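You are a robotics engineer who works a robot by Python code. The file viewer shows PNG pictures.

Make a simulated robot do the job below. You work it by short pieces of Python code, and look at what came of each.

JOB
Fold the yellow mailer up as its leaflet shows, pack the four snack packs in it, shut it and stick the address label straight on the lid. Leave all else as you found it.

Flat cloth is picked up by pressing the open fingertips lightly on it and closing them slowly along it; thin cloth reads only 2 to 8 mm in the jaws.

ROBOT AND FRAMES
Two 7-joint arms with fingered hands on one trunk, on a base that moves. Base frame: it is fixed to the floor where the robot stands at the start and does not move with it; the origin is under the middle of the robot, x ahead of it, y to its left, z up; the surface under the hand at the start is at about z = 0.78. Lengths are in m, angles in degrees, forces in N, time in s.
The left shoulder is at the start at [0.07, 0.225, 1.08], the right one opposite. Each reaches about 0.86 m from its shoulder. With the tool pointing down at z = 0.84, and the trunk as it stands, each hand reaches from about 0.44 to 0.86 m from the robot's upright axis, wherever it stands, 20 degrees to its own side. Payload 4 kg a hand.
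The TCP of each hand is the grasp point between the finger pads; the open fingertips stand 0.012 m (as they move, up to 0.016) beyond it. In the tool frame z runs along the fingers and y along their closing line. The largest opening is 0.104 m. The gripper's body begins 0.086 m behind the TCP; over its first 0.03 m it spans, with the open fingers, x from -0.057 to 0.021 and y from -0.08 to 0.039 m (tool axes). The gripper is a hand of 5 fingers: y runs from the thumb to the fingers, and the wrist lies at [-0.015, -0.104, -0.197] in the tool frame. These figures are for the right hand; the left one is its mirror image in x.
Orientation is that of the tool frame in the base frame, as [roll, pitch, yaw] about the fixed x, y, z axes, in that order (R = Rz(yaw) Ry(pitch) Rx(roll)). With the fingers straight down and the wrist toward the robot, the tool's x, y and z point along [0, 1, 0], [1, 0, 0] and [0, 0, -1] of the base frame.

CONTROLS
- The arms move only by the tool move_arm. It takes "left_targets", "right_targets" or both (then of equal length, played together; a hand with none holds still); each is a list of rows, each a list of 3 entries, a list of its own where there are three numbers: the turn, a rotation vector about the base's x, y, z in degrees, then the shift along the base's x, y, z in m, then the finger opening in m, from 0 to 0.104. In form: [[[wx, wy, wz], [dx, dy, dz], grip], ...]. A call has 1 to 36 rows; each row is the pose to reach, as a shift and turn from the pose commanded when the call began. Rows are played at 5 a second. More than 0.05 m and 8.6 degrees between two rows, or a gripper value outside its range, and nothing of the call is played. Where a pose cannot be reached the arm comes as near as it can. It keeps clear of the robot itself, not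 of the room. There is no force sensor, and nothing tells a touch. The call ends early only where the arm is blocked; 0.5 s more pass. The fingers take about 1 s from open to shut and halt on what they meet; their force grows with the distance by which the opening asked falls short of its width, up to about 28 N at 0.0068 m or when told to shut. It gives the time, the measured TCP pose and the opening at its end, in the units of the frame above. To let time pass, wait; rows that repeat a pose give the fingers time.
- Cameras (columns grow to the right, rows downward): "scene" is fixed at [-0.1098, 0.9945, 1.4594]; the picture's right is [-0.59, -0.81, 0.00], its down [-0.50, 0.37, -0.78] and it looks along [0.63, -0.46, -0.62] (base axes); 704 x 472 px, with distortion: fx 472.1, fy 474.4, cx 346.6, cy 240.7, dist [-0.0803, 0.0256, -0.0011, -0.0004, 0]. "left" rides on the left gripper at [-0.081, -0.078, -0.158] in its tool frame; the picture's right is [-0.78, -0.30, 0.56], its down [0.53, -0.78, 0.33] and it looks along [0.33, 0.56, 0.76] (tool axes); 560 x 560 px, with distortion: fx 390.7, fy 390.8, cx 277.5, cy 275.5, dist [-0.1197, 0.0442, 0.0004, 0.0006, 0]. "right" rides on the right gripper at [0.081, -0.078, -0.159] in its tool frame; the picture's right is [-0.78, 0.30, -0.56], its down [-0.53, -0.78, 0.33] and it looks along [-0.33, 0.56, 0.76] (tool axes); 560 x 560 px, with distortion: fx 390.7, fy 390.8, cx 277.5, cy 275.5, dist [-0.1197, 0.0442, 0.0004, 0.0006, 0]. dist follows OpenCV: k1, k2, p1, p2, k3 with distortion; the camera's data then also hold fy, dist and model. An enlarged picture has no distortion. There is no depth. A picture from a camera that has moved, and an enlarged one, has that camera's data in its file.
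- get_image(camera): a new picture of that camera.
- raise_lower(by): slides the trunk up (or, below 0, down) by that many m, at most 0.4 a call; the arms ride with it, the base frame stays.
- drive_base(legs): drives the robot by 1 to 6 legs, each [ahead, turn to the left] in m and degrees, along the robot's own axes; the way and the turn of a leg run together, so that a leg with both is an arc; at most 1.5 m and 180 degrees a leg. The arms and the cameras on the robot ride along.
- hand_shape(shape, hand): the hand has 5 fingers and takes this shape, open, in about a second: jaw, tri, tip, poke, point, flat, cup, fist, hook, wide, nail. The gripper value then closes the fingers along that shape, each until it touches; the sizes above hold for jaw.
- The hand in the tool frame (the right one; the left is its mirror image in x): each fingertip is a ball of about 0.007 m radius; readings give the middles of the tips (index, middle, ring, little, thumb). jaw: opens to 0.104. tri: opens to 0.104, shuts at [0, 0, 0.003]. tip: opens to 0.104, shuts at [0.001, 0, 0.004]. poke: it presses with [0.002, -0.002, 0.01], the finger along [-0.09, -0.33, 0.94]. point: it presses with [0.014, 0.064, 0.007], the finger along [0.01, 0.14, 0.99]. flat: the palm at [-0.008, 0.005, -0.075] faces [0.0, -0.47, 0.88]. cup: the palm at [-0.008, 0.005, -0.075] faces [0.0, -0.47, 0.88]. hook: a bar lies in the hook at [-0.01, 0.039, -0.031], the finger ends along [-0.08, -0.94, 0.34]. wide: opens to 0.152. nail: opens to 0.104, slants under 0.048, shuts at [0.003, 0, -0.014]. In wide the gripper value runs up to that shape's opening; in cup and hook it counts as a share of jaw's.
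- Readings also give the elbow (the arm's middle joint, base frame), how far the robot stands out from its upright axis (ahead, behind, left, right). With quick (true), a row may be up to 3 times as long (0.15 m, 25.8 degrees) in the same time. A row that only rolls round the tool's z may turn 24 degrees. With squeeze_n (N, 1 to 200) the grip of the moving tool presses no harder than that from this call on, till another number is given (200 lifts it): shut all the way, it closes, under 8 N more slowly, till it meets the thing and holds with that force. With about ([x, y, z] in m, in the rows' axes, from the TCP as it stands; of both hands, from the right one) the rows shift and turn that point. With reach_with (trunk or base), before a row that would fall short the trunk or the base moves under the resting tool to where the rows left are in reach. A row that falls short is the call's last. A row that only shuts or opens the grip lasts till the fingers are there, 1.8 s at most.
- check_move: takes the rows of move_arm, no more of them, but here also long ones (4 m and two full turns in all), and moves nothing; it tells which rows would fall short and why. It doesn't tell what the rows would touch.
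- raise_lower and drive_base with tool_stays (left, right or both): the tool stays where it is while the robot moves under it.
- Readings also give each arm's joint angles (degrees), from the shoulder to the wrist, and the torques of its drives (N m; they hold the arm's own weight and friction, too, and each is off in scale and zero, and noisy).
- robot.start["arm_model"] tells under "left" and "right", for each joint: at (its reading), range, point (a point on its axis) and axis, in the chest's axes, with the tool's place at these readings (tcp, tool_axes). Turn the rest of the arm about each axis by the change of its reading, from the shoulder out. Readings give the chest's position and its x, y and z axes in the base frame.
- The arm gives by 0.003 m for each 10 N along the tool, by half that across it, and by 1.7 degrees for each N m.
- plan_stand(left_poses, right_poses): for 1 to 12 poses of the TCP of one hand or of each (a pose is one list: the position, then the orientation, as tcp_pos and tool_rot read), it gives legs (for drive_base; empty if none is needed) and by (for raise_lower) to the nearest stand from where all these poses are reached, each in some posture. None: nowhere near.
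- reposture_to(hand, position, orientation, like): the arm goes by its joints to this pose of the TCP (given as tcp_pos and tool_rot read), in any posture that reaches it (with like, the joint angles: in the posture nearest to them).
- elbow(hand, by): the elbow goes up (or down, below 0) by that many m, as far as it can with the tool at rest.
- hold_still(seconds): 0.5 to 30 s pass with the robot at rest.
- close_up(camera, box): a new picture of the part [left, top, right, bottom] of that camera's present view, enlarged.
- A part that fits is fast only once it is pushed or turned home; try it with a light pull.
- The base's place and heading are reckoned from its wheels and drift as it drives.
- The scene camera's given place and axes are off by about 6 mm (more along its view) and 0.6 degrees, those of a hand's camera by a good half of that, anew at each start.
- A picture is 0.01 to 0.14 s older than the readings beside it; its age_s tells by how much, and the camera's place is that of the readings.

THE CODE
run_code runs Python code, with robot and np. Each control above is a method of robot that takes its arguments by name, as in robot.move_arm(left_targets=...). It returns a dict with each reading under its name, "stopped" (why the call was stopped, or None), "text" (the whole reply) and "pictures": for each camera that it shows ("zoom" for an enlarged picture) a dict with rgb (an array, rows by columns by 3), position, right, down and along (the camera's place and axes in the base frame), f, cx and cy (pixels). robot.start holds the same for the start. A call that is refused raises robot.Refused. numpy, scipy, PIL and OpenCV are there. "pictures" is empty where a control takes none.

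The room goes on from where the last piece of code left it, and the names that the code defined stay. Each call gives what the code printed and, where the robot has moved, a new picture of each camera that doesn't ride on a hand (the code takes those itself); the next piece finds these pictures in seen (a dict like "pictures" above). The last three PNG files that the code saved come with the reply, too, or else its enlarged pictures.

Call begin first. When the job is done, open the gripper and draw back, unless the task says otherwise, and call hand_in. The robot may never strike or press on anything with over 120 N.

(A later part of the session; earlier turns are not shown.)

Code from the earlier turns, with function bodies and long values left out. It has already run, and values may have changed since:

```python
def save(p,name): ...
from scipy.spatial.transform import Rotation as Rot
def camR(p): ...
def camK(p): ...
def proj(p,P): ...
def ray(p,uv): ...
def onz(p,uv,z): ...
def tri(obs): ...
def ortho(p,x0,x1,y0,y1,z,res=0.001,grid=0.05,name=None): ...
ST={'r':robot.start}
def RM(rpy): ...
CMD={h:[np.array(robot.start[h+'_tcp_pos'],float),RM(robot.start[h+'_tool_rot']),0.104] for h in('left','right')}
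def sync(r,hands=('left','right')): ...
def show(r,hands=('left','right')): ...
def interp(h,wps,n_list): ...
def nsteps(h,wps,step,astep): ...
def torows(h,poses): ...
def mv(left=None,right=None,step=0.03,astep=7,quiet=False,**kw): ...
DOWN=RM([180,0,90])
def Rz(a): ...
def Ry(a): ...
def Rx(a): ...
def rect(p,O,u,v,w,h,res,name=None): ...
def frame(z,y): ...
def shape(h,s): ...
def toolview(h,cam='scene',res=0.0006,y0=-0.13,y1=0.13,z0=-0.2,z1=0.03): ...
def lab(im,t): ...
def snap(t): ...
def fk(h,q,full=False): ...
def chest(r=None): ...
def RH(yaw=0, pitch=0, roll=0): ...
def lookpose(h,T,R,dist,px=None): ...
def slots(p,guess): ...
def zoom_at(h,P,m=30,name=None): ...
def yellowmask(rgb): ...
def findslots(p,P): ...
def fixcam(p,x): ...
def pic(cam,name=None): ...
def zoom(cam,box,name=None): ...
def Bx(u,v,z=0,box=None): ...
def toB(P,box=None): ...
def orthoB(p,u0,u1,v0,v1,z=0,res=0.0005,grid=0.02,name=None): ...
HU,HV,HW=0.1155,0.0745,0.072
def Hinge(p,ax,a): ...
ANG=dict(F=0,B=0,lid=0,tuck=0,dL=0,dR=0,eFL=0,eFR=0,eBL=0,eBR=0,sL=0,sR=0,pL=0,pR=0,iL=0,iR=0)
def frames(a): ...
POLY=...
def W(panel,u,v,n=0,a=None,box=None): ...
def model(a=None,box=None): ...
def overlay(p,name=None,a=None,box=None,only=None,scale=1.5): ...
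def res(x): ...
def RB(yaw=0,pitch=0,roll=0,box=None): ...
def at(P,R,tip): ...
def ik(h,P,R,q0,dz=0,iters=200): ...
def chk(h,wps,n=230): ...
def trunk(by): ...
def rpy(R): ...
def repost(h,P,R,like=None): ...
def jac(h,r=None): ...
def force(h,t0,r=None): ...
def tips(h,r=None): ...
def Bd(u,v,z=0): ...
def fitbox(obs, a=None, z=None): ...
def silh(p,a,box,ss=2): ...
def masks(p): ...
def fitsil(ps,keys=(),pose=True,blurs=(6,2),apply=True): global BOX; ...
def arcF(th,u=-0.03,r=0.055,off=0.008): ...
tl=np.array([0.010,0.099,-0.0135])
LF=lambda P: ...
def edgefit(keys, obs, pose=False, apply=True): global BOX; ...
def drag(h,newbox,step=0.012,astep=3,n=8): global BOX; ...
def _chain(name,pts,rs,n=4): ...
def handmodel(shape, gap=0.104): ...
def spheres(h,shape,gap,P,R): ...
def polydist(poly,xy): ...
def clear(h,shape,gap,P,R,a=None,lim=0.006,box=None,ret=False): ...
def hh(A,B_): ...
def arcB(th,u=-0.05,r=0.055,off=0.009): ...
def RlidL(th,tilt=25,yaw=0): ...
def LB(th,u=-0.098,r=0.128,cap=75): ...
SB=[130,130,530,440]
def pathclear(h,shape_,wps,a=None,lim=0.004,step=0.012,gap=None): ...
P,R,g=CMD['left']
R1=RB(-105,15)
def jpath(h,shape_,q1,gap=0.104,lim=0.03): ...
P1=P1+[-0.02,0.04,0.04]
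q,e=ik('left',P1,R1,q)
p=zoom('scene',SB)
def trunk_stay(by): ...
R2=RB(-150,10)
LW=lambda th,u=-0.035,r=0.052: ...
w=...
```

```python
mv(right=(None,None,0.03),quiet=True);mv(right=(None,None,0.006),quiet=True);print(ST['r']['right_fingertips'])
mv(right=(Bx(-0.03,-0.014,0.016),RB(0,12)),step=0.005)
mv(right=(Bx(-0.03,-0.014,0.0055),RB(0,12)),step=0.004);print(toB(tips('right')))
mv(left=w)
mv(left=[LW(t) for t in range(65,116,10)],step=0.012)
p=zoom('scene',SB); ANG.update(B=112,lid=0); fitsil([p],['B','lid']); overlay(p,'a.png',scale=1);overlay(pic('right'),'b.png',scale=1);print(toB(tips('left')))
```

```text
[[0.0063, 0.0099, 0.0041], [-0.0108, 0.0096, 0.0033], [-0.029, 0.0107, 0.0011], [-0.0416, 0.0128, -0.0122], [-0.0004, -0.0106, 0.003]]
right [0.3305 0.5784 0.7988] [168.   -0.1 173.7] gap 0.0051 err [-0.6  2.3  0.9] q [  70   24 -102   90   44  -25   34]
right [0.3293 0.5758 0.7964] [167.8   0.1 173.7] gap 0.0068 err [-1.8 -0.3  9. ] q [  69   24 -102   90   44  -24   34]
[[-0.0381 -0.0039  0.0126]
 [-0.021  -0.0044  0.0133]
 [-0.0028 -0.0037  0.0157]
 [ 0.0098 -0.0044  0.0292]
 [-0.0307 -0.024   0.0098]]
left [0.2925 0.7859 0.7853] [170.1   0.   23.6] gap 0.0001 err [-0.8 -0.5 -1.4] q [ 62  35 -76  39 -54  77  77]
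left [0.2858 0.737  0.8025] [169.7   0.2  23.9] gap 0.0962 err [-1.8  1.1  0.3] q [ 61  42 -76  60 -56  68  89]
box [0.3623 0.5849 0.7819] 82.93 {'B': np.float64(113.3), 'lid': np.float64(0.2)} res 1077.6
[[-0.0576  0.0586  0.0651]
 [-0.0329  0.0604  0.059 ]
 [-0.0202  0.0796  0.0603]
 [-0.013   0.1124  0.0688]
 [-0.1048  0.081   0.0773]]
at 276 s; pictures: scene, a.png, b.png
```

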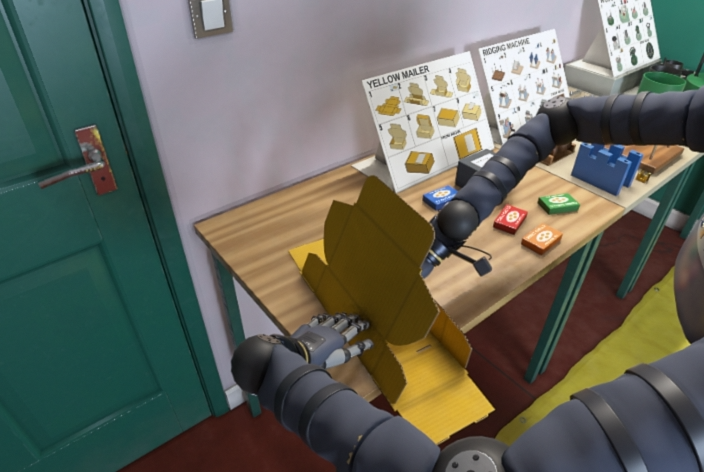

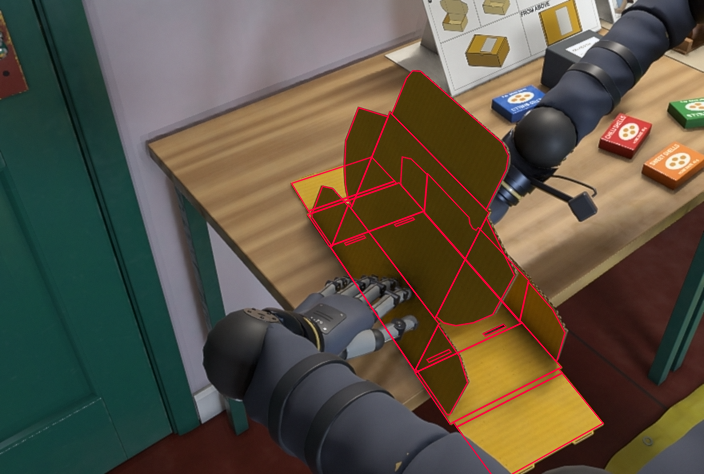

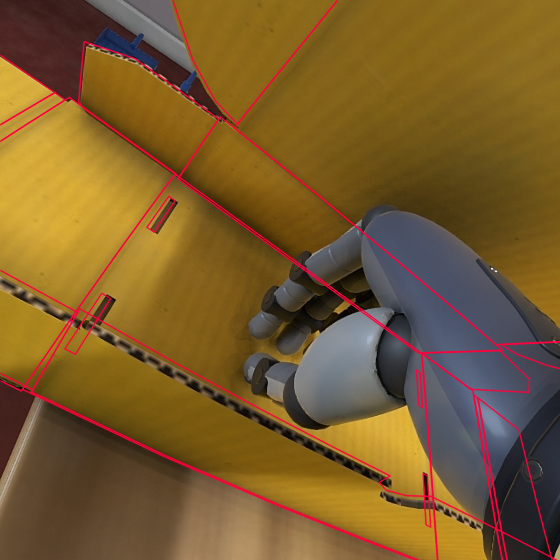

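```python
mv(left=[LW(t,r=0.05) for t in (122,128,133)],step=0.012)
p=zoom('scene',SB); ANG.update(B=128,lid=-5); fitsil([p],['B','lid']); overlay(p,'a.png',scale=1);print(toB(tips('left')))
mv(left=[LW(t,r=0.05) for t in (120,105,90,75,65)],step=0.012)
robot.hold_still(seconds=3)
SB=[130,100,530,440]
p=zoom('scene',SB); ANG.update(B=88,lid=0); fitsil([p],['B','lid']); overlay(p,'b.png',scale=1);overlay(pic('right'),'c.png',scale=1);
```

```text
left [0.2843 0.7239 0.7969] [168.9   0.2  24.3] gap 0.0 err [-2.   3.4  2.4] q [ 61  42 -78  62 -54  65  89]
box [0.3625 0.5851 0.7819] 83.01 {'B': np.float64(125.4), 'lid': np.float64(-9.4)} res 1120.6
[[-0.0573  0.0459  0.0569]
 [-0.0327  0.0479  0.0548]
 [-0.02    0.0671  0.056 ]
 [-0.0131  0.1001  0.0641]
 [-0.1048  0.0683  0.0723]]
left [0.2943 0.7776 0.7911] [170.    0.   23.6] gap 0.096 err [0.9 0.2 0. ] q [ 63  36 -78  44 -53  74  79]
box [0.364  0.5852 0.7819] 82.81 {'B': np.float64(79.8), 'lid': np.float64(-1.3)} res 952.3
at 282 s; pictures: scene, a.png, b.png, c.png
```

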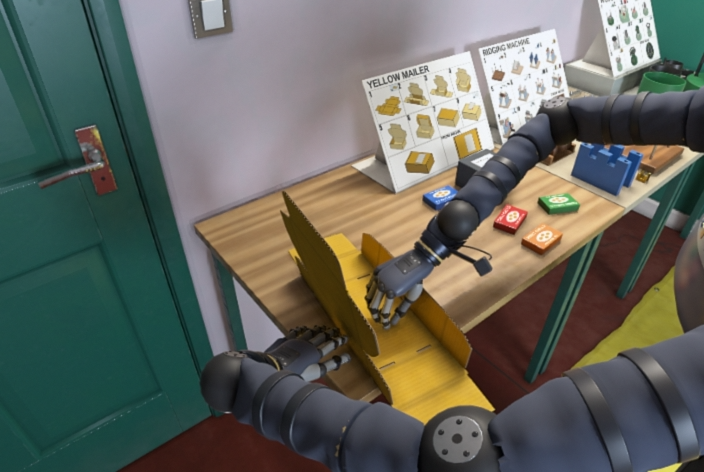

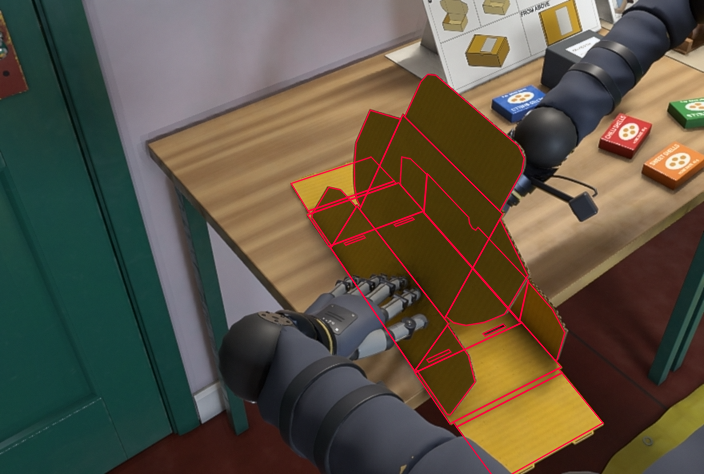

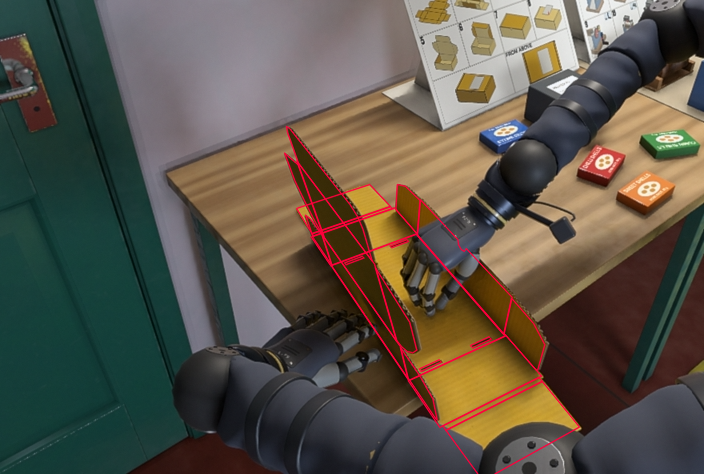

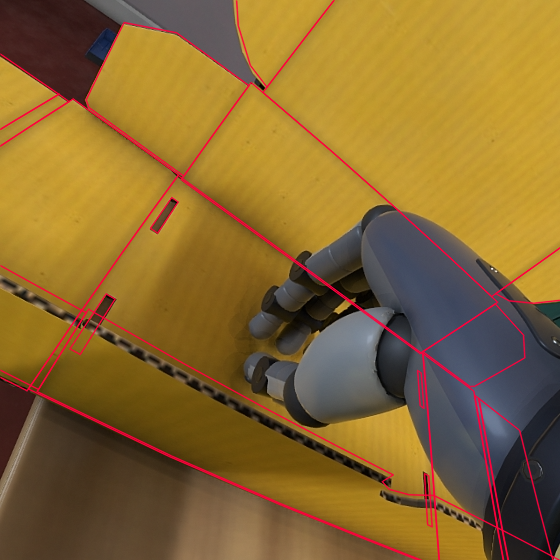

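```python
pr=pic('right')
edgefit(['F'],[(pr,'F',(-.1,-.1465),(0,-.1465),(200,384)),(pr,'F',(-.1,-.1465),(0,-.1465),(385,479))])
za=zoom('right',[0,250,280,530],'a.png'); sa=zoom('scene',[260,170,400,330])
robot.hold_still(seconds=30)
zb=zoom('right',[0,250,280,530]); sb=zoom('scene',[260,170,400,330])
d=lambda a,b: np.dstack([a['rgb'][...,0],b['rgb'][...,0],b['rgb'][...,0]])
save(d(za,zb),'b.png');save(d(sa,sb),'c.png');overlay(za,'a.png',scale=1)
p=zoom('scene',SB); fitsil([p],['B','lid'])
```

```text
{'F': np.float64(85.6)} [0.364  0.5852 0.7819] 82.81 [ 0.5 -0.7]
box [0.3645 0.5856 0.7819] 82.73 {'B': np.float64(79.9), 'lid': np.float64(-1.4)} res 997.9
at 312 s; pictures: scene, b.png, c.png, a.png
```

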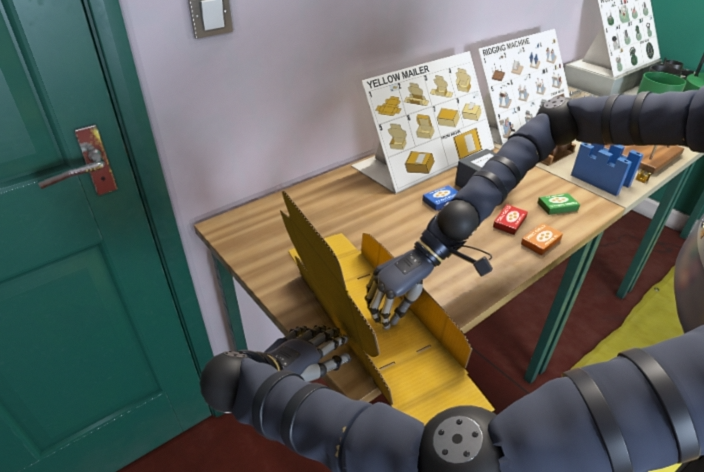

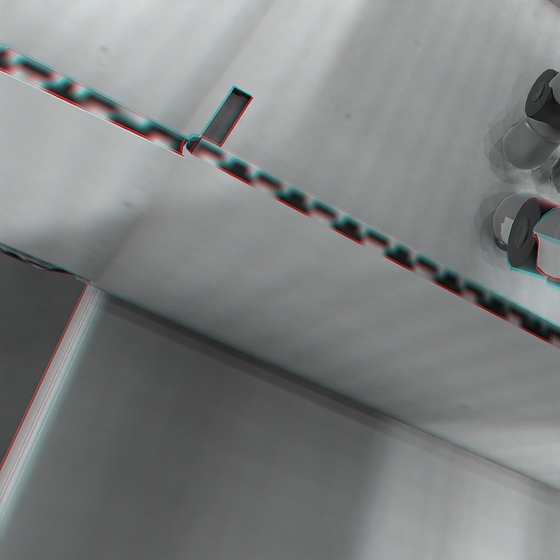

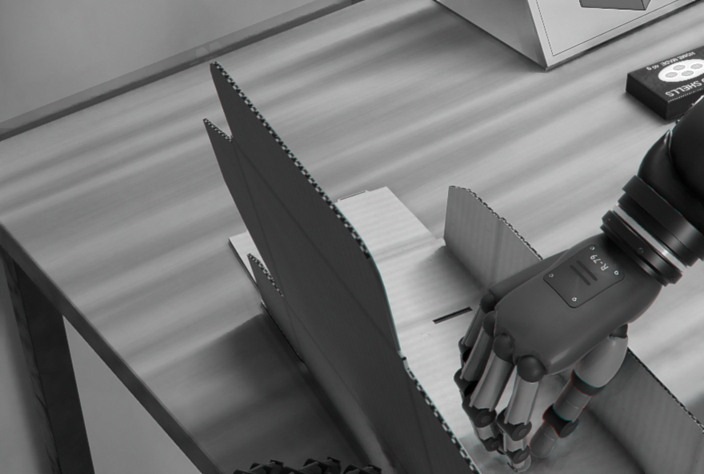

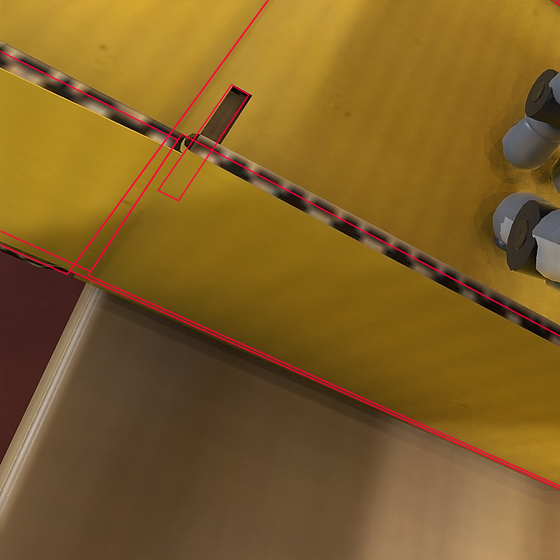

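```python
ANG['F']=86.5
for pit,v in((12,-0.014),(20,-0.014),(22,-0.012),(25,-0.008)):
    print(pit,v,clear('right','jaw',0.006,Bx(-0.03,v,0.015),RB(0,pit),{'B':136,'lid':-14},lim=0.002))
mv(right=(CMD['right'][0]+[0,0,0.016],None),quiet=True)
mv(right=(Bx(-0.03,-0.013,0.022),RB(0,21)),quiet=True)
mv(right=(Bx(-0.03,-0.013,0.0075),RB(0,21)),step=0.004);print(toB(tips('right')))
mv(left=[LW(t,r=0.05) for t in (80,95,110,122,132,140,145)],step=0.012)
p=zoom('scene',SB); ANG.update(B=136,lid=-15); fitsil([p],['B','lid']); overlay(p,'a.png',scale=1);print(toB(tips('left')))
mv(left=[LW(t,r=0.05) for t in (135,120,105,90,75,65)],step=0.012)
p=zoom('scene',SB); ANG.update(B=88,lid=0); fitsil([p],['B','lid']); overlay(p,'b.png',scale=1);overlay(pic('right'),'c.png',scale=1);
```

```text
12 -0.014 palmT-lid:-14 little0-lid:-10 ring0-lid:-10 index0-lid:-9 middle0-lid:-9
20 -0.014 little0-lid:-7 ring0-lid:-6 index0-lid:-6 middle0-lid:-6 palmT-lid:-3 thumb0-F:-1 thumbT-base:1
22 -0.012 little0-lid:-6 ring0-lid:-5 index0-lid:-5 middle0-lid:-5 thumb0-F:-3 palmT-lid:-2 thumbT-base:1
25 -0.008 little0-lid:-5 ring0-lid:-4 index0-lid:-4 middle0-lid:-4 thumb0-F:-3 palmT-lid:-1 thumbT-base:0
right [0.3326 0.577  0.7972] [158.7   0.1 173. ] gap 0.0066 err [-0.5  0.5  7.8] q [ 60  28 -93  91  30 -19  36]
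[[-0.0369 -0.0019  0.0151]
 [-0.0198 -0.0023  0.0157]
 [-0.0016 -0.002   0.0182]
 [ 0.011  -0.0048  0.0314]
 [-0.0313 -0.0187  0.0118]]
left [0.2876 0.7182 0.7906] [168.4   0.1  24.3] gap 0.096 err [-0.1  5.4  2.5] q [ 60  41 -78  62 -54  64  89]
box [0.3627 0.5855 0.7819] 82.91 {'B': np.float64(131.1), 'lid': np.float64(-12.3)} res 1289.4
[[-0.0535  0.0408  0.0536]
 [-0.0278  0.0429  0.0494]
 [-0.0165  0.0618  0.0505]
 [-0.0097  0.0948  0.0585]
 [-0.1014  0.0629  0.0664]]
left [0.2939 0.7793 0.791 ] [169.8   0.1  23.7] gap 0.0001 err [ 0.1  1.5 -0.1] q [ 63  36 -77  44 -53  75  79]
box [0.3653 0.5831 0.7819] 82.82 {'B': np.float64(89.5), 'lid': np.float64(-0.8)} res 793.9
at 320 s; pictures: scene, a.png, b.png, c.png
```

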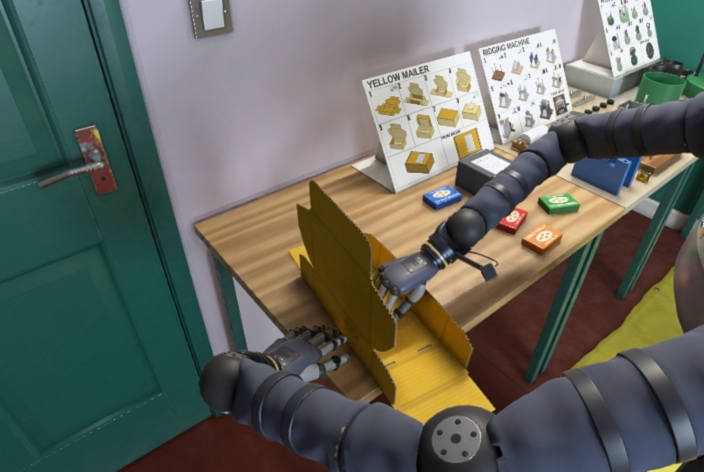

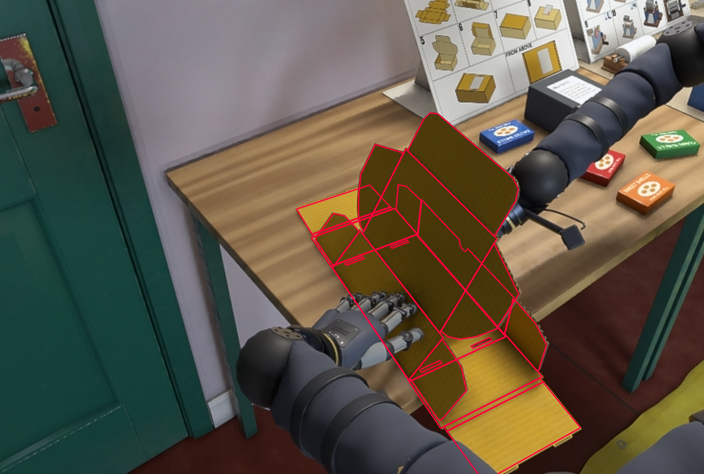

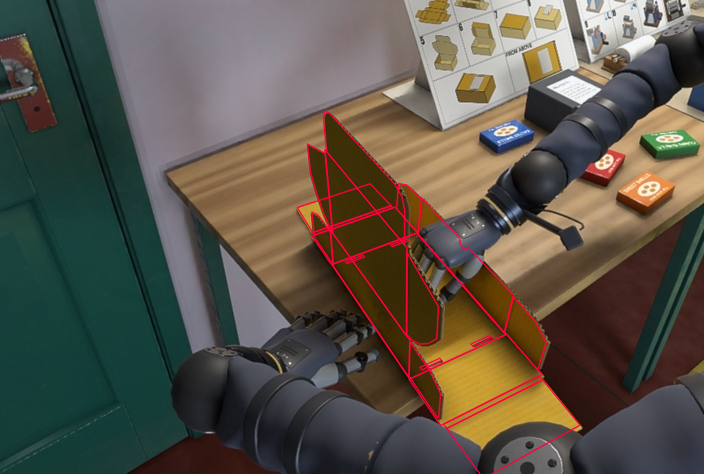

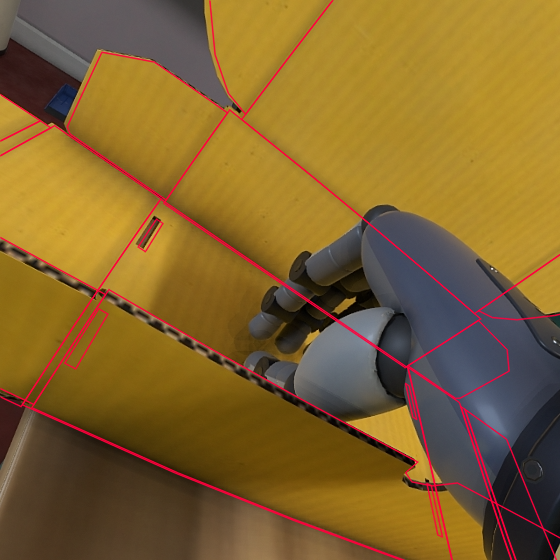

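```python
ANG.update(B=89,lid=-1); BOX={'c':np.array([0.3635,0.585,0.7819]),'a':82.9}
w=[(at(Bx(-0.05,0.15,0.05),R2,tl),R2),(at(Bx(-0.15,0.19,0.10),RB(-130,10),tl),RB(-130,10)),(np.array([0.08,0.84,0.98]),RH(-25,5))]
pathclear('left','flat',w); mv(left=w)
w=[(CMD['right'][0]+[0,0,0.03],None,0.006),(Bx(-0.02,-0.03,0.10),RB(0,5),0.006),(Bx(0.035,-0.077,0.115),RB(0),0.006)]
pathclear('right','jaw',w); mv(right=w)
shape('right','tri'); mv(right=(None,None,0.04),quiet=True)
mv(right=(Bx(0.035,-0.078,0.053),RB(0)),step=0.015); print(toB(tips('right')))
mv(right=(None,None,0.0),squeeze_n=20)
drag('right',{'c':np.array([0.42,0.572,0.7819]),'a':21.0},n=12)
SB=[180,120,520,440]
BOX['a']=25; p=zoom('scene',SB); fitsil([p],blurs=(12,6,2)); overlay(p,'a.png',scale=1); overlay(pic('right'),'b.png',scale=1);
```

```text
left path 29 clear
left [0.0817 0.8414 0.9807] [174.6  -0.4  91.8] gap 0.0001 err [1.7 1.4 0.7] q [ 60 102 -69 121 -84  38 173]
right path 16 thumb0-F:0@0 thumbT-base:3@0
right [0.3896 0.5057 0.8972] [179.8   0.1 173.2] gap 0.0061 err [0.9 1.4 0.3] q [  91   33 -108   96   83  -36   10]
right [0.3874 0.5032 0.8348] [179.8   0.1 173.2] gap 0.0402 err [-1.2 -0.1 -0.1] q [  84   31 -110   92   76  -30   12]
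[[ 0.0249 -0.0514  0.049 ]
 [ 0.0424 -0.0513  0.0493]
 [ 0.059  -0.0851  0.1077]
 [ 0.0707 -0.086   0.1134]
 [ 0.0338 -0.1063  0.0507]]
right [0.3874 0.503  0.8351] [179.8   0.1 173.2] gap 0.0007 err [-1.2 -0.3  0.2] q [  84   31 -110   92   76  -30   12]
right [0.3582 0.5126 0.835 ] [179.9  -0.2 111.1] gap 0.0 err [-1.5  1.2  0.1] q [ 72  20 -97 101  33 -81  95]
box [0.4135 0.5716 0.7819] 23.79 {} res 2036.3
at 337 s; pictures: scene, a.png, b.png
```

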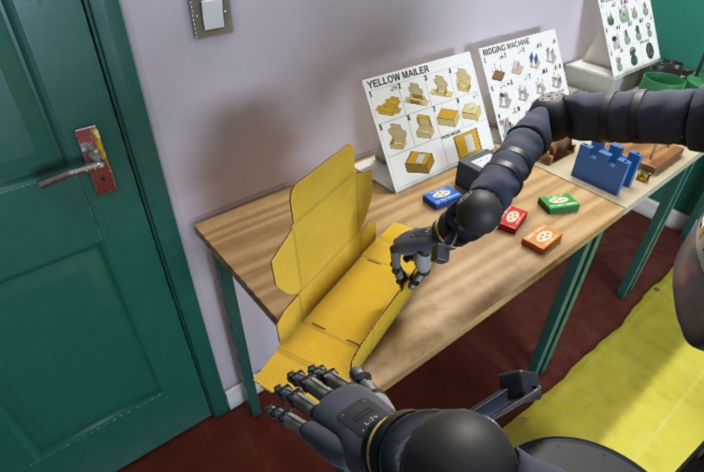

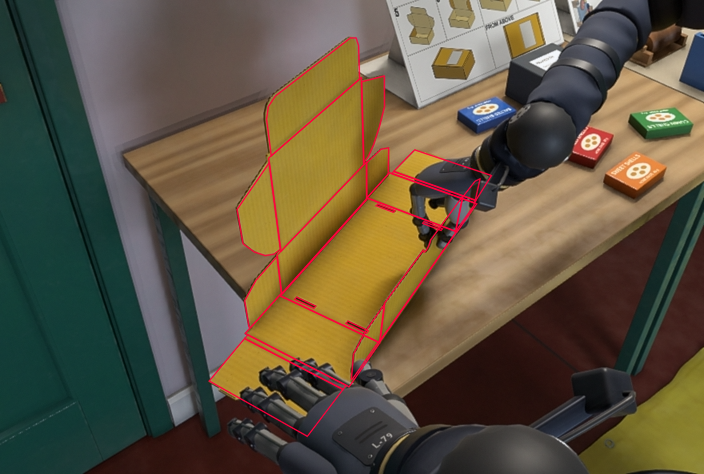

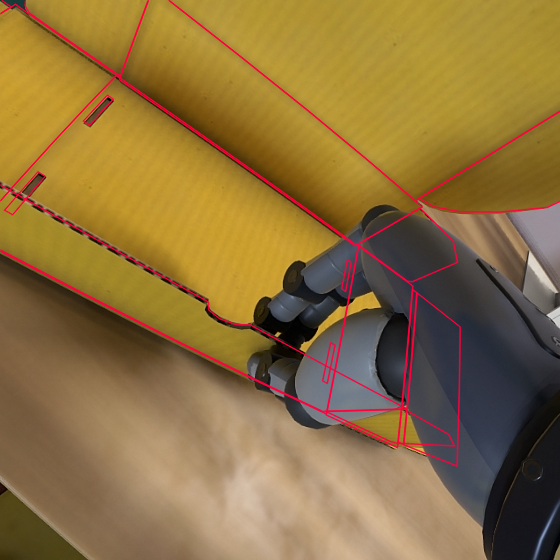

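```python
mv(right=(None,None,0.04),quiet=True); mv(right=(CMD['right'][0]+[0,0,0.06],None),quiet=True)
shape('right','jaw')
w=[(Bx(0.03,-0.03,0.12),RB(45)),(Bx(0.03,-0.012,0.11),RB(85)),(Bx(0.03,-0.012,0.022),RB(85))]
pathclear('right','jaw',w);chk('right',w)
import functools
@functools.lru_cache(None)
def _hm(shape_,gap): return handmodel(shape_,gap)
def dmat(h,shape_,gap,P,R,a,panels=None):
    n,X,r=_hm(shape_,round(gap,3)); X=np.array(P)+R.apply(X*([1,1,1] if h=='left' else [-1,1,1]));L=np.c_[toB(X),np.ones(len(X))];T=frames(dict(ANG,**a));D={}
    for k in (panels or POLY):
        Y=(L@np.linalg.inv(T[k]).T); D[k]=np.hypot(polydist(POLY[k],Y[:,:2]),Y[:,2]+0.001)-0.001-r
    return n,D
def earpt(s,t,ph,r=0.052,z=0.036,off=0.0095):
    f=np.radians(ph); return Bx(s*(0.1125+r*np.cos(f)+off*np.sin(f)),t*(HV-r*np.sin(f)+off*np.cos(f)),z)
TIP={'point':np.array([-0.0133,0.063,0.001]),'tip':np.array([0,0.057,0.003]),'poke':np.array([-0.001,0.008,0.005])}
def tipof(h,sh): return TIP[sh]*([1,1,1] if h=='left' else [-1,1,1])
def RE(yaw,pit,rol): return Rz(BOX['a']+yaw)*Rx(rol)*Ry(-pit)*DOWN
def score(h,sh,P,R,a,key,panels):
    n,D=dmat(h,sh,0.104,P,R,a,panels); best=(9,'','')
    for k,d in D.items():
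        d=d.copy()
        if k==key: d[[i for i,s in enumerate(n) if s in('indexT','index2')]]+=0.012; d[[i for i,s in enumerate(n) if s in('index1',)]]+=0.008
        i=d.argmin()
        if d[i]<best[0]: best=(d[i],n[i],k)
    return best
for key,t in(('eFL',-1),('eBL',1)):
  for sh in('point','tip'):
    out=[]
    for yaw in(-20,-45,-70,-90,-110):
        for pit in(-25,-10,10,25):
            for rol in(-20,0,20):
                R=RE(yaw,pit,rol); sc=[score('left',sh,at(earpt(-1,t,ph),R,tipof('left',sh)),R,{key:ph,'eFL':ph if t<0 else 90},key,['F','B','eFL','eBL','lid','dL','sL','base']) for ph in(0,65,130)]
                out.append((round(min(sc)[0]*1000,1),yaw,pit,rol,min(sc)[1:]))
    print(key,sh,sorted(out,reverse=True)[:7])
```

```text
right path 26 clear
right every row is in reach
eFL point [(np.float64(11.0), -70, 25, 20, ('indexT', 'eFL')), (np.float64(11.0), -70, 25, 0, ('indexT', 'eFL')), (np.float64(11.0), -90, 10, 20, ('indexT', 'eFL')), (np.float64(10.8), -90, 25, 20, ('index1', 'eFL')), (np.float64(10.4), -90, -10, 20, ('index1', 'eFL')), (np.float64(10.3), -110, -10, 20, ('index1', 'eFL')), (np.float64(9.8), -70, 10, 0, ('index1', 'eFL'))]
eFL tip [(np.float64(7.8), -45, 25, 0, ('index0', 'eFL')), (np.float64(7.6), -110, 10, 20, ('index1', 'eFL')), (np.float64(6.0), -45, 25, -20, ('index1', 'eFL')), (np.float64(5.9), -70, 10, 0, ('index1', 'eFL')), (np.float64(5.8), -45, 10, 0, ('index1', 'eFL')), (np.float64(5.7), -90, 10, 0, ('index1', 'eFL')), (np.float64(5.4), -110, 10, 0, ('index1', 'eFL'))]
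eBL point [(np.float64(8.8), -90, 25, -20, ('middle0', 'dL')), (np.float64(7.5), -70, 25, -20, ('index1', 'eBL')), (np.float64(7.3), -20, -25, -20, ('thumbT', 'eBL')), (np.float64(4.6), -20, -10, -20, ('index1', 'eBL')), (np.float64(2.9), -45, -10, 0, ('index1', 'eBL')), (np.float64(2.7), -45, 10, -20, ('index1', 'eBL')), (np.float64(2.6), -70, 25, 20, ('index1', 'eBL'))]
eBL tip [(np.float64(9.3), -45, 10, -20, ('thumbT', 'sL')), (np.float64(5.5), -70, 10, 0, ('index1', 'eBL')), (np.float64(5.4), -45, 10, 0, ('index1', 'eBL')), (np.float64(5.1), -20, -10, -20, ('index1', 'eBL')), (np.float64(1.3), -90, 10, 20, ('index1', 'eBL')), (np.float64(1.0), -70, 10, 20, ('index1', 'eBL')), (np.float64(0.9), -110, -10, 20, ('index1', 'eBL'))]
at 341 s; pictures: scene
```

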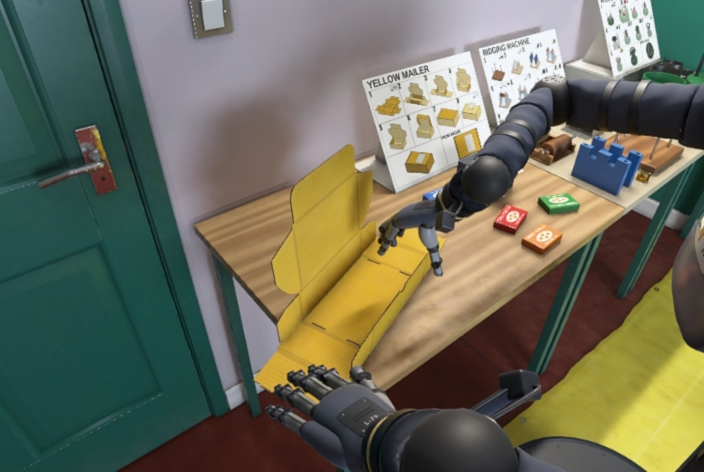

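```python
mv(right=w)
def wristdist(h,P,R,dz=0):
    c,A=chest(); sh=c+A@np.array([0.07,0.225 if h=='left' else -0.225,0])+[0,0,dz]
    return np.linalg.norm(P+R.apply([0.015 if h=='left' else -0.015,-0.104,-0.197])-sh)
def earsearch(h,t,sh='point',dz=0,z=0.038,top=8):
    s=-1 if h=='left' else 1; n='L' if s<0 else 'R'; key='e'+('F' if t<0 else 'B')+n; out=[]
    for yaw in range(10,101,10):
        for pit in(-30,-20,-10,0,10,20,30):
            for rol in(-35,-20,-10,0,15):
                R=RE(s*yaw,pit,-s*rol); Ps=[at(earpt(s,t,ph,z=z),R,tipof(h,sh)) for ph in(0,45,90,130)]
                wd=[wristdist(h,P,R,dz) for P in Ps]
                if max(wd)>0.615 or min(wd)<0.3: continue
                sc=[]
                for P,ph in zip(Ps,(0,45,90,130)):
                    sc.append(score(h,sh,P,R,{key:ph,'eF'+n:ph if t<0 else 90},key,['F','B','eF'+n,'eB'+n,'lid','d'+n,'s'+n]))
                    if sc[-1][0]<0: break
                out.append((round(float(min(sc)[0])*1000,1),yaw,pit,rol,min(sc)[1:],round(max(wd),2)))
    for o in sorted(out,reverse=True)[:top]: print(key,o)
earsearch('left',-1,dz=-0.06);earsearch('left',1,dz=-0.06)
```

```text
right [0.4139 0.5402 0.8031] [-179.9   -0.1 -161.4] gap 0.0985 err [-0.7  0.9 -0.8] q [ 69  20 -88  64 103 -50 -51]
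eFL (10.9, 90, 0, 15, ('indexT', 'eFL'), np.float64(0.52))
eFL (10.9, 90, -10, 15, ('indexT', 'eFL'), np.float64(0.5))
eFL (10.9, 80, 30, 15, ('indexT', 'eFL'), np.float64(0.56))
eFL (10.9, 80, 20, 15, ('indexT', 'eFL'), np.float64(0.53))
eFL (10.9, 80, 10, 15, ('indexT', 'eFL'), np.float64(0.51))
eFL (10.9, 80, 0, 15, ('indexT', 'eFL'), np.float64(0.49))
eFL (10.9, 70, 30, 15, ('indexT', 'eFL'), np.float64(0.52))
eFL (10.9, 70, 30, 0, ('indexT', 'eFL'), np.float64(0.54))
eBL (9.0, 20, -20, -20, ('thumbT', 'eBL'), np.float64(0.6))
eBL (8.8, 10, -20, -35, ('index1', 'eBL'), np.float64(0.6))
eBL (7.9, 10, -20, -20, ('index1', 'eBL'), np.float64(0.58))
eBL (7.4, 30, -10, -20, ('index1', 'eBL'), np.float64(0.59))
eBL (7.2, 20, -10, -35, ('index1', 'eBL'), np.float64(0.6))
eBL (6.3, 20, -20, -10, ('palmT', 'dL'), np.float64(0.58))
eBL (6.2, 40, -10, -10, ('little0', 'dL'), np.float64(0.59))
eBL (6.0, 40, 0, -20, ('index1', 'eBL'), np.float64(0.6))
at 345 s; pictures: scene
```

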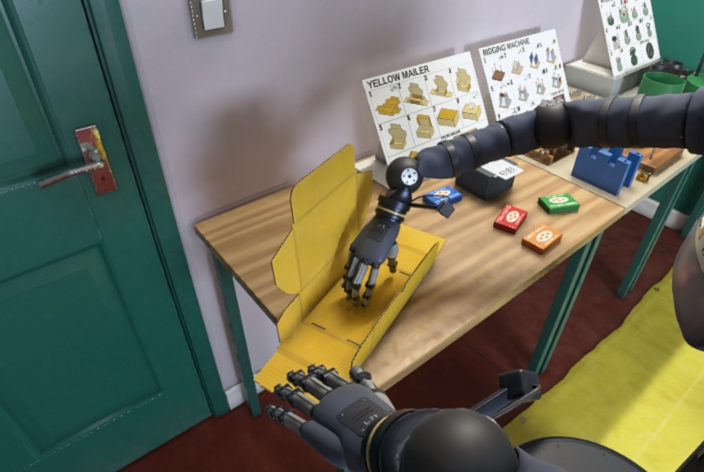

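```python
def jpath(h,shape_,q1,gap=0.104,lim=0.03):
    q0=np.array(ST['r'][h+'_joint angles']);c,A=chest();worst=[]
    for t in np.linspace(0,1,15):
        P,R=fk(h,q0*(1-t)+q1*t);P=c+A@P;R=Rot.from_matrix(A@R);worst+=[x+(round(t,2),) for x in clear(h,shape_,gap,P,R,lim=lim,ret=True)[:1]]
    print(h,'joint path',sorted(worst)[:2] or 'clear'); return not worst
trunk_stay(-0.04)
shape('left','point');print(ST['r']['left_fingertips'])
RF=RE(-70,10,10); tpl=tipof('left','point')
Ppre=at(Bx(-0.27,-0.16,0.18),RF,tpl)
q,e=ik('left',Ppre,RF,np.array([70,100,-80,115,70,-40,10.]));print(q,e,Ppre,ST['r']['left_joint angles'])
if jpath('left','point',q): repost('left',Ppre,RF,like=q)
```

```text
left [0.0793 0.8403 0.9798] [175.    0.3  91.7] gap 0.0001 err [-0.7  0.3 -0.2] q [ 64 103 -65 121 -80  45 173]
right [0.4126 0.5403 0.8057] [-179.9    0.  -161.4] gap 0.0985 err [-2.   1.   1.8] q [ 74  22 -89  68 104 -51 -47]
[-0.1224, 0.2905, 1.1515]
[[-0.0136, 0.0645, -0.001], [0.0104, -0.0085, -0.0526], [0.0254, -0.0092, -0.0567], [0.0378, -0.0105, -0.0614], [-0.0189, 0.0332, -0.0263]]
[ 72.5462  89.1641 -75.7424 106.5409 128.4247 -56.6535 -72.7378] 0.00812046697554791 [0.1258 0.8093 0.9544] [64.3, 102.9, -65.1, 121.2, -80.3, 45.1, 172.7]
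left joint path clear
left [0.1262 0.8086 0.9538] [170. -10.  44.] gap 0.0001 err [ 0.4 -0.7 -0.6] q [ 63  89 -65 107 128 -57 -72]
at 353 s; pictures: scene
```

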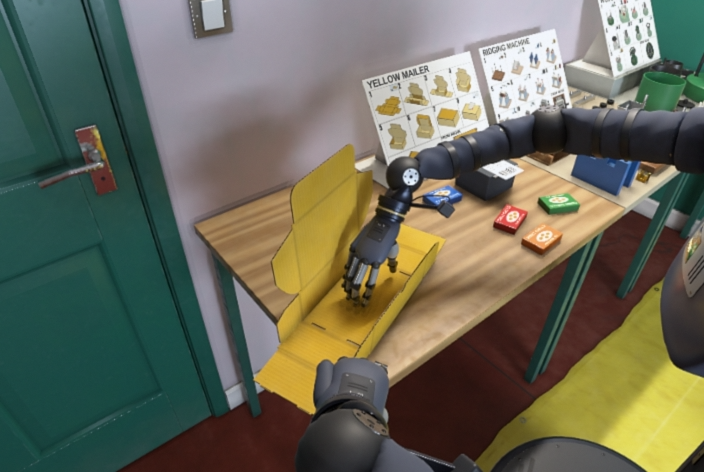

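```python
TIP['point']=np.array([-0.0135,0.064,0.0]);tpl=tipof('left','point')
mv(right=(Bx(0.03,-0.012,0.0085),RB(85)),step=0.005)
p=zoom('scene',SB); pr=pic('right'); fitsil([p],['B'])
overlay(pr,'c.png',scale=1)
EL=lambda t,ph,R,**k:(at(earpt(-1,t,ph,**k),R,tpl),R)
w=[(at(Bx(-0.18,-0.115,0.07),RF,tpl),RF),EL(-1,-18,RF)]
pathclear('left','point',w); r=chk('left',w+[EL(-1,ph,RF) for ph in(45,90,130)])
if 'every row' in r['text']:
    mv(left=w)
    mv(left=[EL(-1,ph,RF) for ph in range(-5,126,10)],step=0.012)
    ANG['eFL']=122; overlay(pic('right'),'a.png',scale=1); print(toB(tips('left'))[0])
    mv(left=[EL(-1,ph,RF) for ph in (110,95,80,65,55)],step=0.012)
    ANG['eFL']=85; pr=pic('right'); overlay(pr,'b.png',scale=1)
```

```text
right [0.413  0.5399 0.7939] [ 179.6    0.1 -161.4] gap 0.0984 err [-1.6  0.6  3.5] q [ 72  22 -89  67 104 -50 -48]
box [0.4131 0.5709 0.7819] 24.05 {'B': np.float64(88.6)} res 2069.4
left path 17 clear
left every row is in reach
left [0.225  0.7313 0.809 ] [170.1  -9.9  43.9] gap 0.0001 err [ 0.2 -0.3 -0.3] q [ 55  67 -75 101 109 -37 -63]
left [0.3194 0.6978 0.8093] [170.   -9.9  43.9] gap 0.0001 err [-0.1 -0.9  0. ] q [ 62  51 -78  89 102 -39 -55]
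[-0.0885 -0.0276  0.0367]
left [0.2841 0.7499 0.8084] [170.   -9.9  44. ] gap 0.096 err [-1.1  1.1 -0.9] q [ 58  57 -73  88 110 -43 -66]
at 361 s; pictures: scene, c.png, a.png, b.png
```

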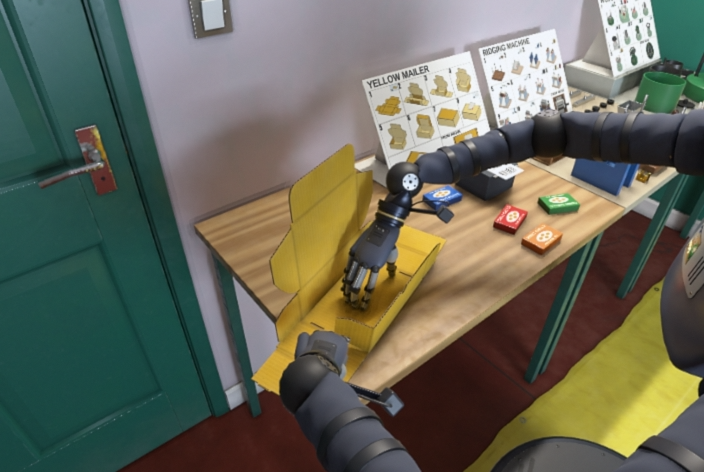

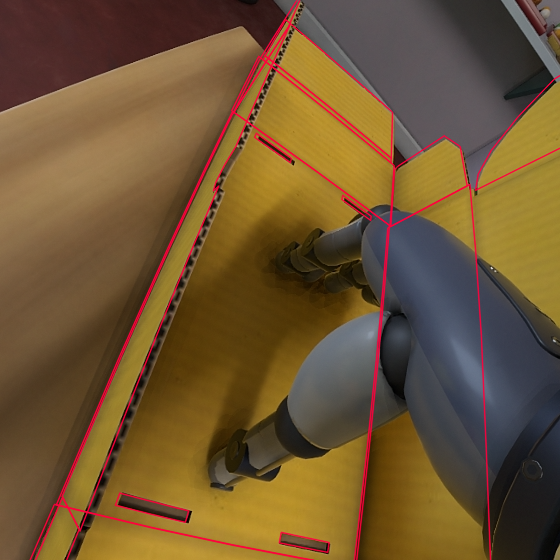

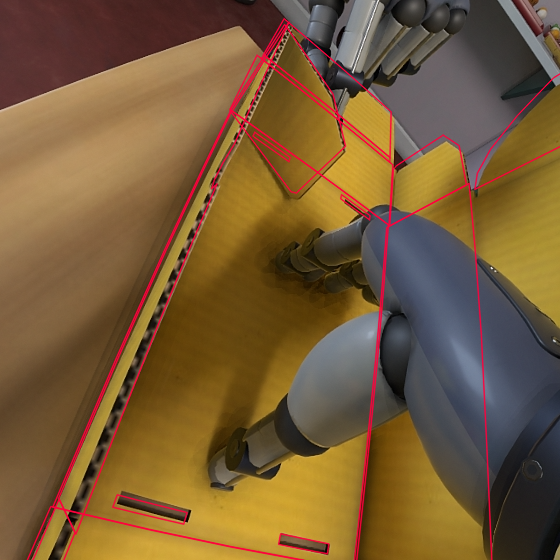

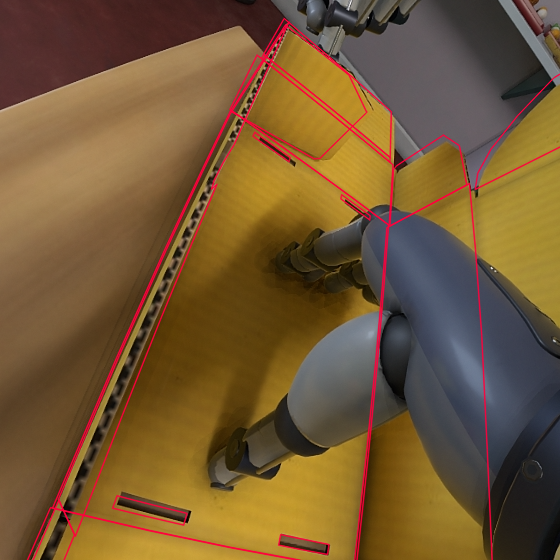

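```python
zr=zoom('right',[210,0,430,220],'a.png')
zs=zoom('scene',[300,280,410,370],'b.png')
overlay(zs,'c.png',scale=1);
```

```text
at 361 s; pictures: a.png, b.png, c.png
```

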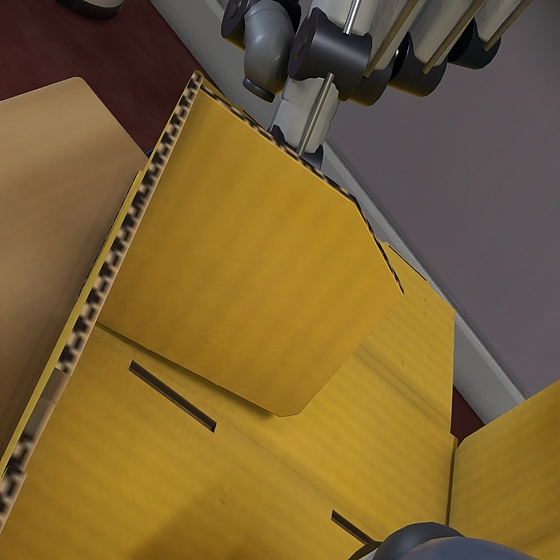

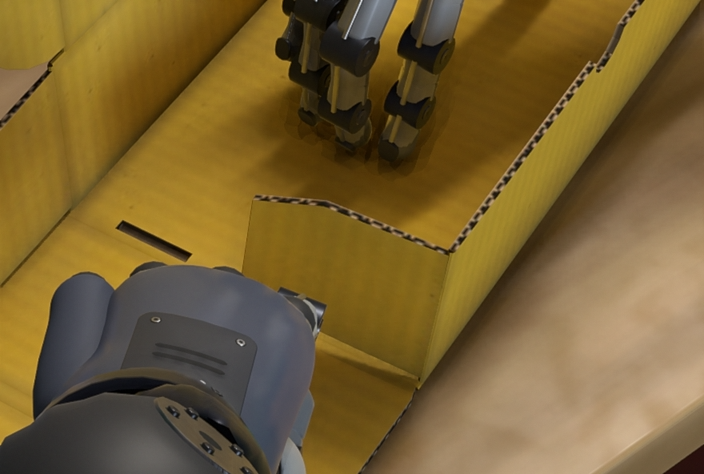

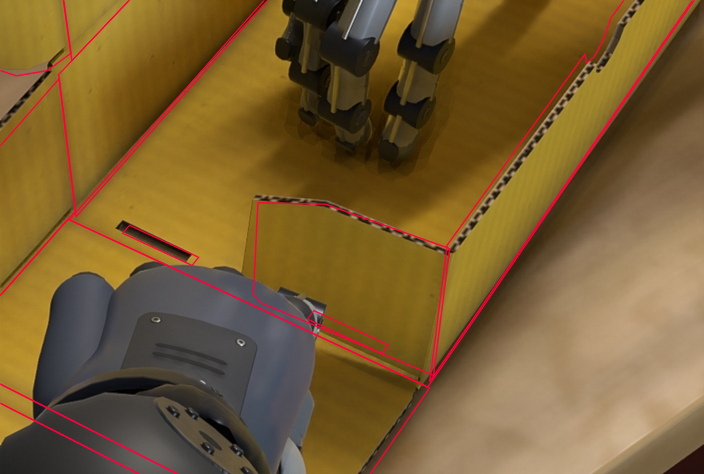

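```python
edgefit(['F','eFL'],[(zr,'base',(-.1088,-.0391),None,(172,396)),(zr,'eFL',(-.1815,-.129),None,(403,293)),(zr,'eFL',(-.1815,-.0805),None,(298,414)),
 (zr,'F',(-.1,-.1465),(0,-.1465),(95,322)),(zr,'F',(-.1,-.1465),(0,-.1465),(180,130)),
 (zs,'base',(-.1088,.0391),None,(155,241)),(zs,'eFL',(-.1815,-.129),None,(255,196)),(zs,'F',(-.1,-.1465),(0,-.1465),(520,160)),
 (pr,'base',(.1088,-.0391),None,(156,507)),(pr,'base',(.1088,.0391),None,(305,544))],pose=True)
overlay(zr,'a.png',scale=1);
```

```text
{'F': np.float64(83.4), 'eFL': np.float64(85.2)} [0.4162 0.5724 0.7819] 23.18 [ 1.6 -2.9 -1.1 -0.7 -5.7 -0.8 -3.9 -2.9 -5.9 -2.6 -2.7 -2.9 11.  -0.5  2.6  1.9  2.1]
at 361 s; pictures: a.png
```

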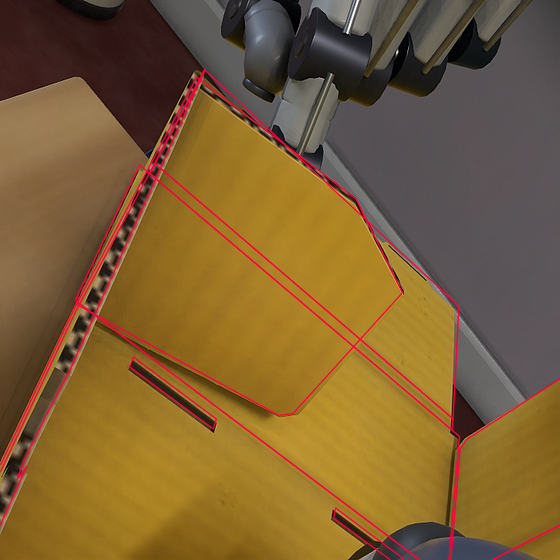

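```python
mv(left=[EL(-1,ph,RF) for ph in (70,85,100,115,125,135)],step=0.012)
mv(left=[EL(-1,ph,RF) for ph in (120,105,90,75,60)],step=0.012)
ANG['eFL']=92; zr=zoom('right',[210,0,430,220]); overlay(zr,'a.png',scale=1)
RBk=RE(-20,-20,-20)
w=[(at(Bx(-0.2,-0.03,0.07),RF,tpl),RF),(at(Bx(-0.23,0.04,0.09),RE(-45,-5,-5),tpl),RE(-45,-5,-5)),(at(Bx(-0.205,0.10,0.06),RBk,tpl),RBk),EL(1,-14,RBk,z=0.04)]
pathclear('left','point',w); r=chk('left',w+[EL(1,ph,RBk,z=0.04) for ph in(45,90,135)])
for ph in(0,30,60,90,120,135): print(ph,clear('left','point',0,*EL(1,ph,RBk,z=0.04),{'eBL':ph}),hh(('point',0,*EL(1,ph,RBk,z=0.04)),('jaw',0.104,*CMD['right'][:2])))
```

```text
left [0.3229 0.692  0.81  ] [170. -10.  44.] gap 0.096 err [0.3 0.  0.7] q [ 62  50 -77  89 101 -39 -54]
left [0.2955 0.7492 0.8099] [170.   -9.9  44. ] gap 0.096 err [ 1.1 -0.6  0.6] q [ 59  55 -73  86 110 -43 -66]
left path 25 clear
left every row is in reach
0 index2-eBL:-2 indexT/little2 130
30 indexT-eBL:-0 indexT/little2 121
60 indexT-eBL:1 indexT/ring2 103
90 indexT-eBL:2 indexT/ring2 78
120 indexT-eBL:3 indexT/ring2 51
135 indexT-eBL:3 indexT/little2 40
at 366 s; pictures: scene, a.png
```

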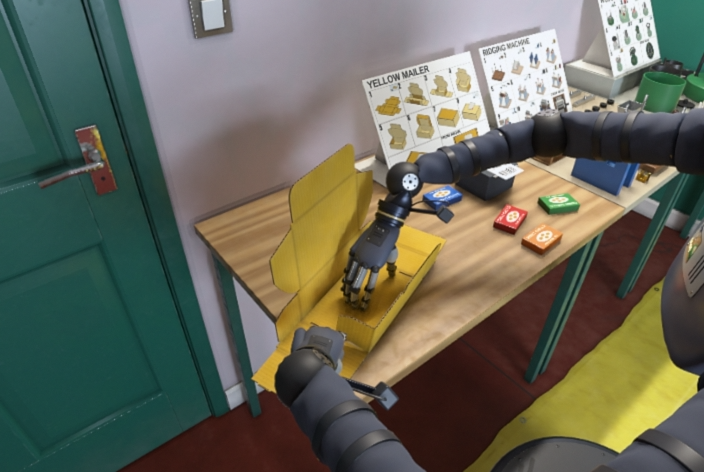

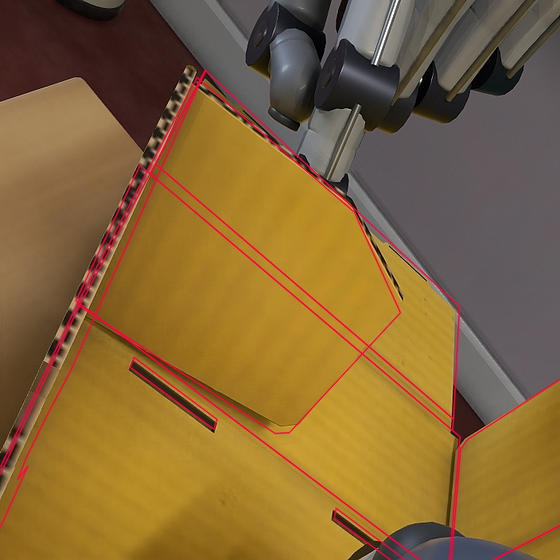

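```python
ANG.update(eFL=89,F=81)
mv(left=w)
zoom('scene',[240,240,380,400],'c.png')
mv(left=[EL(1,ph,RBk,z=0.04) for ph in range(-5,136,10)],step=0.012)
ANG['eBL']=130; overlay(zoom('scene',[240,240,400,400]),'a.png',scale=1); print(toB(tips('left'))[0])
mv(left=[EL(1,ph,RBk,z=0.04) for ph in (120,105,90,75,60)],step=0.012)
ANG['eBL']=88; overlay(zoom('right',[250,80,500,330]),'b.png',scale=1);
```

```text
left [0.3798 0.7739 0.8379] [-160.2   19.9   93.4] gap 0.096 err [-0.5 -0.9  0. ] q [ 77  27 -83  40 105 -69 -12]
left [0.3512 0.6767 0.838 ] [-160.3   20.1   93.2] gap 0.096 err [ 0.1 -0.5  0.1] q [ 76  35 -86  71  97 -61  11]
[-0.0821  0.0299  0.0407]
left [0.3289 0.7369 0.8362] [-160.3   19.9   93.3] gap 0.096 err [ 0.2 -0.6 -1.7] q [ 76  40 -85  68 101 -64   2]
at 377 s; pictures: scene, c.png, a.png, b.png
```

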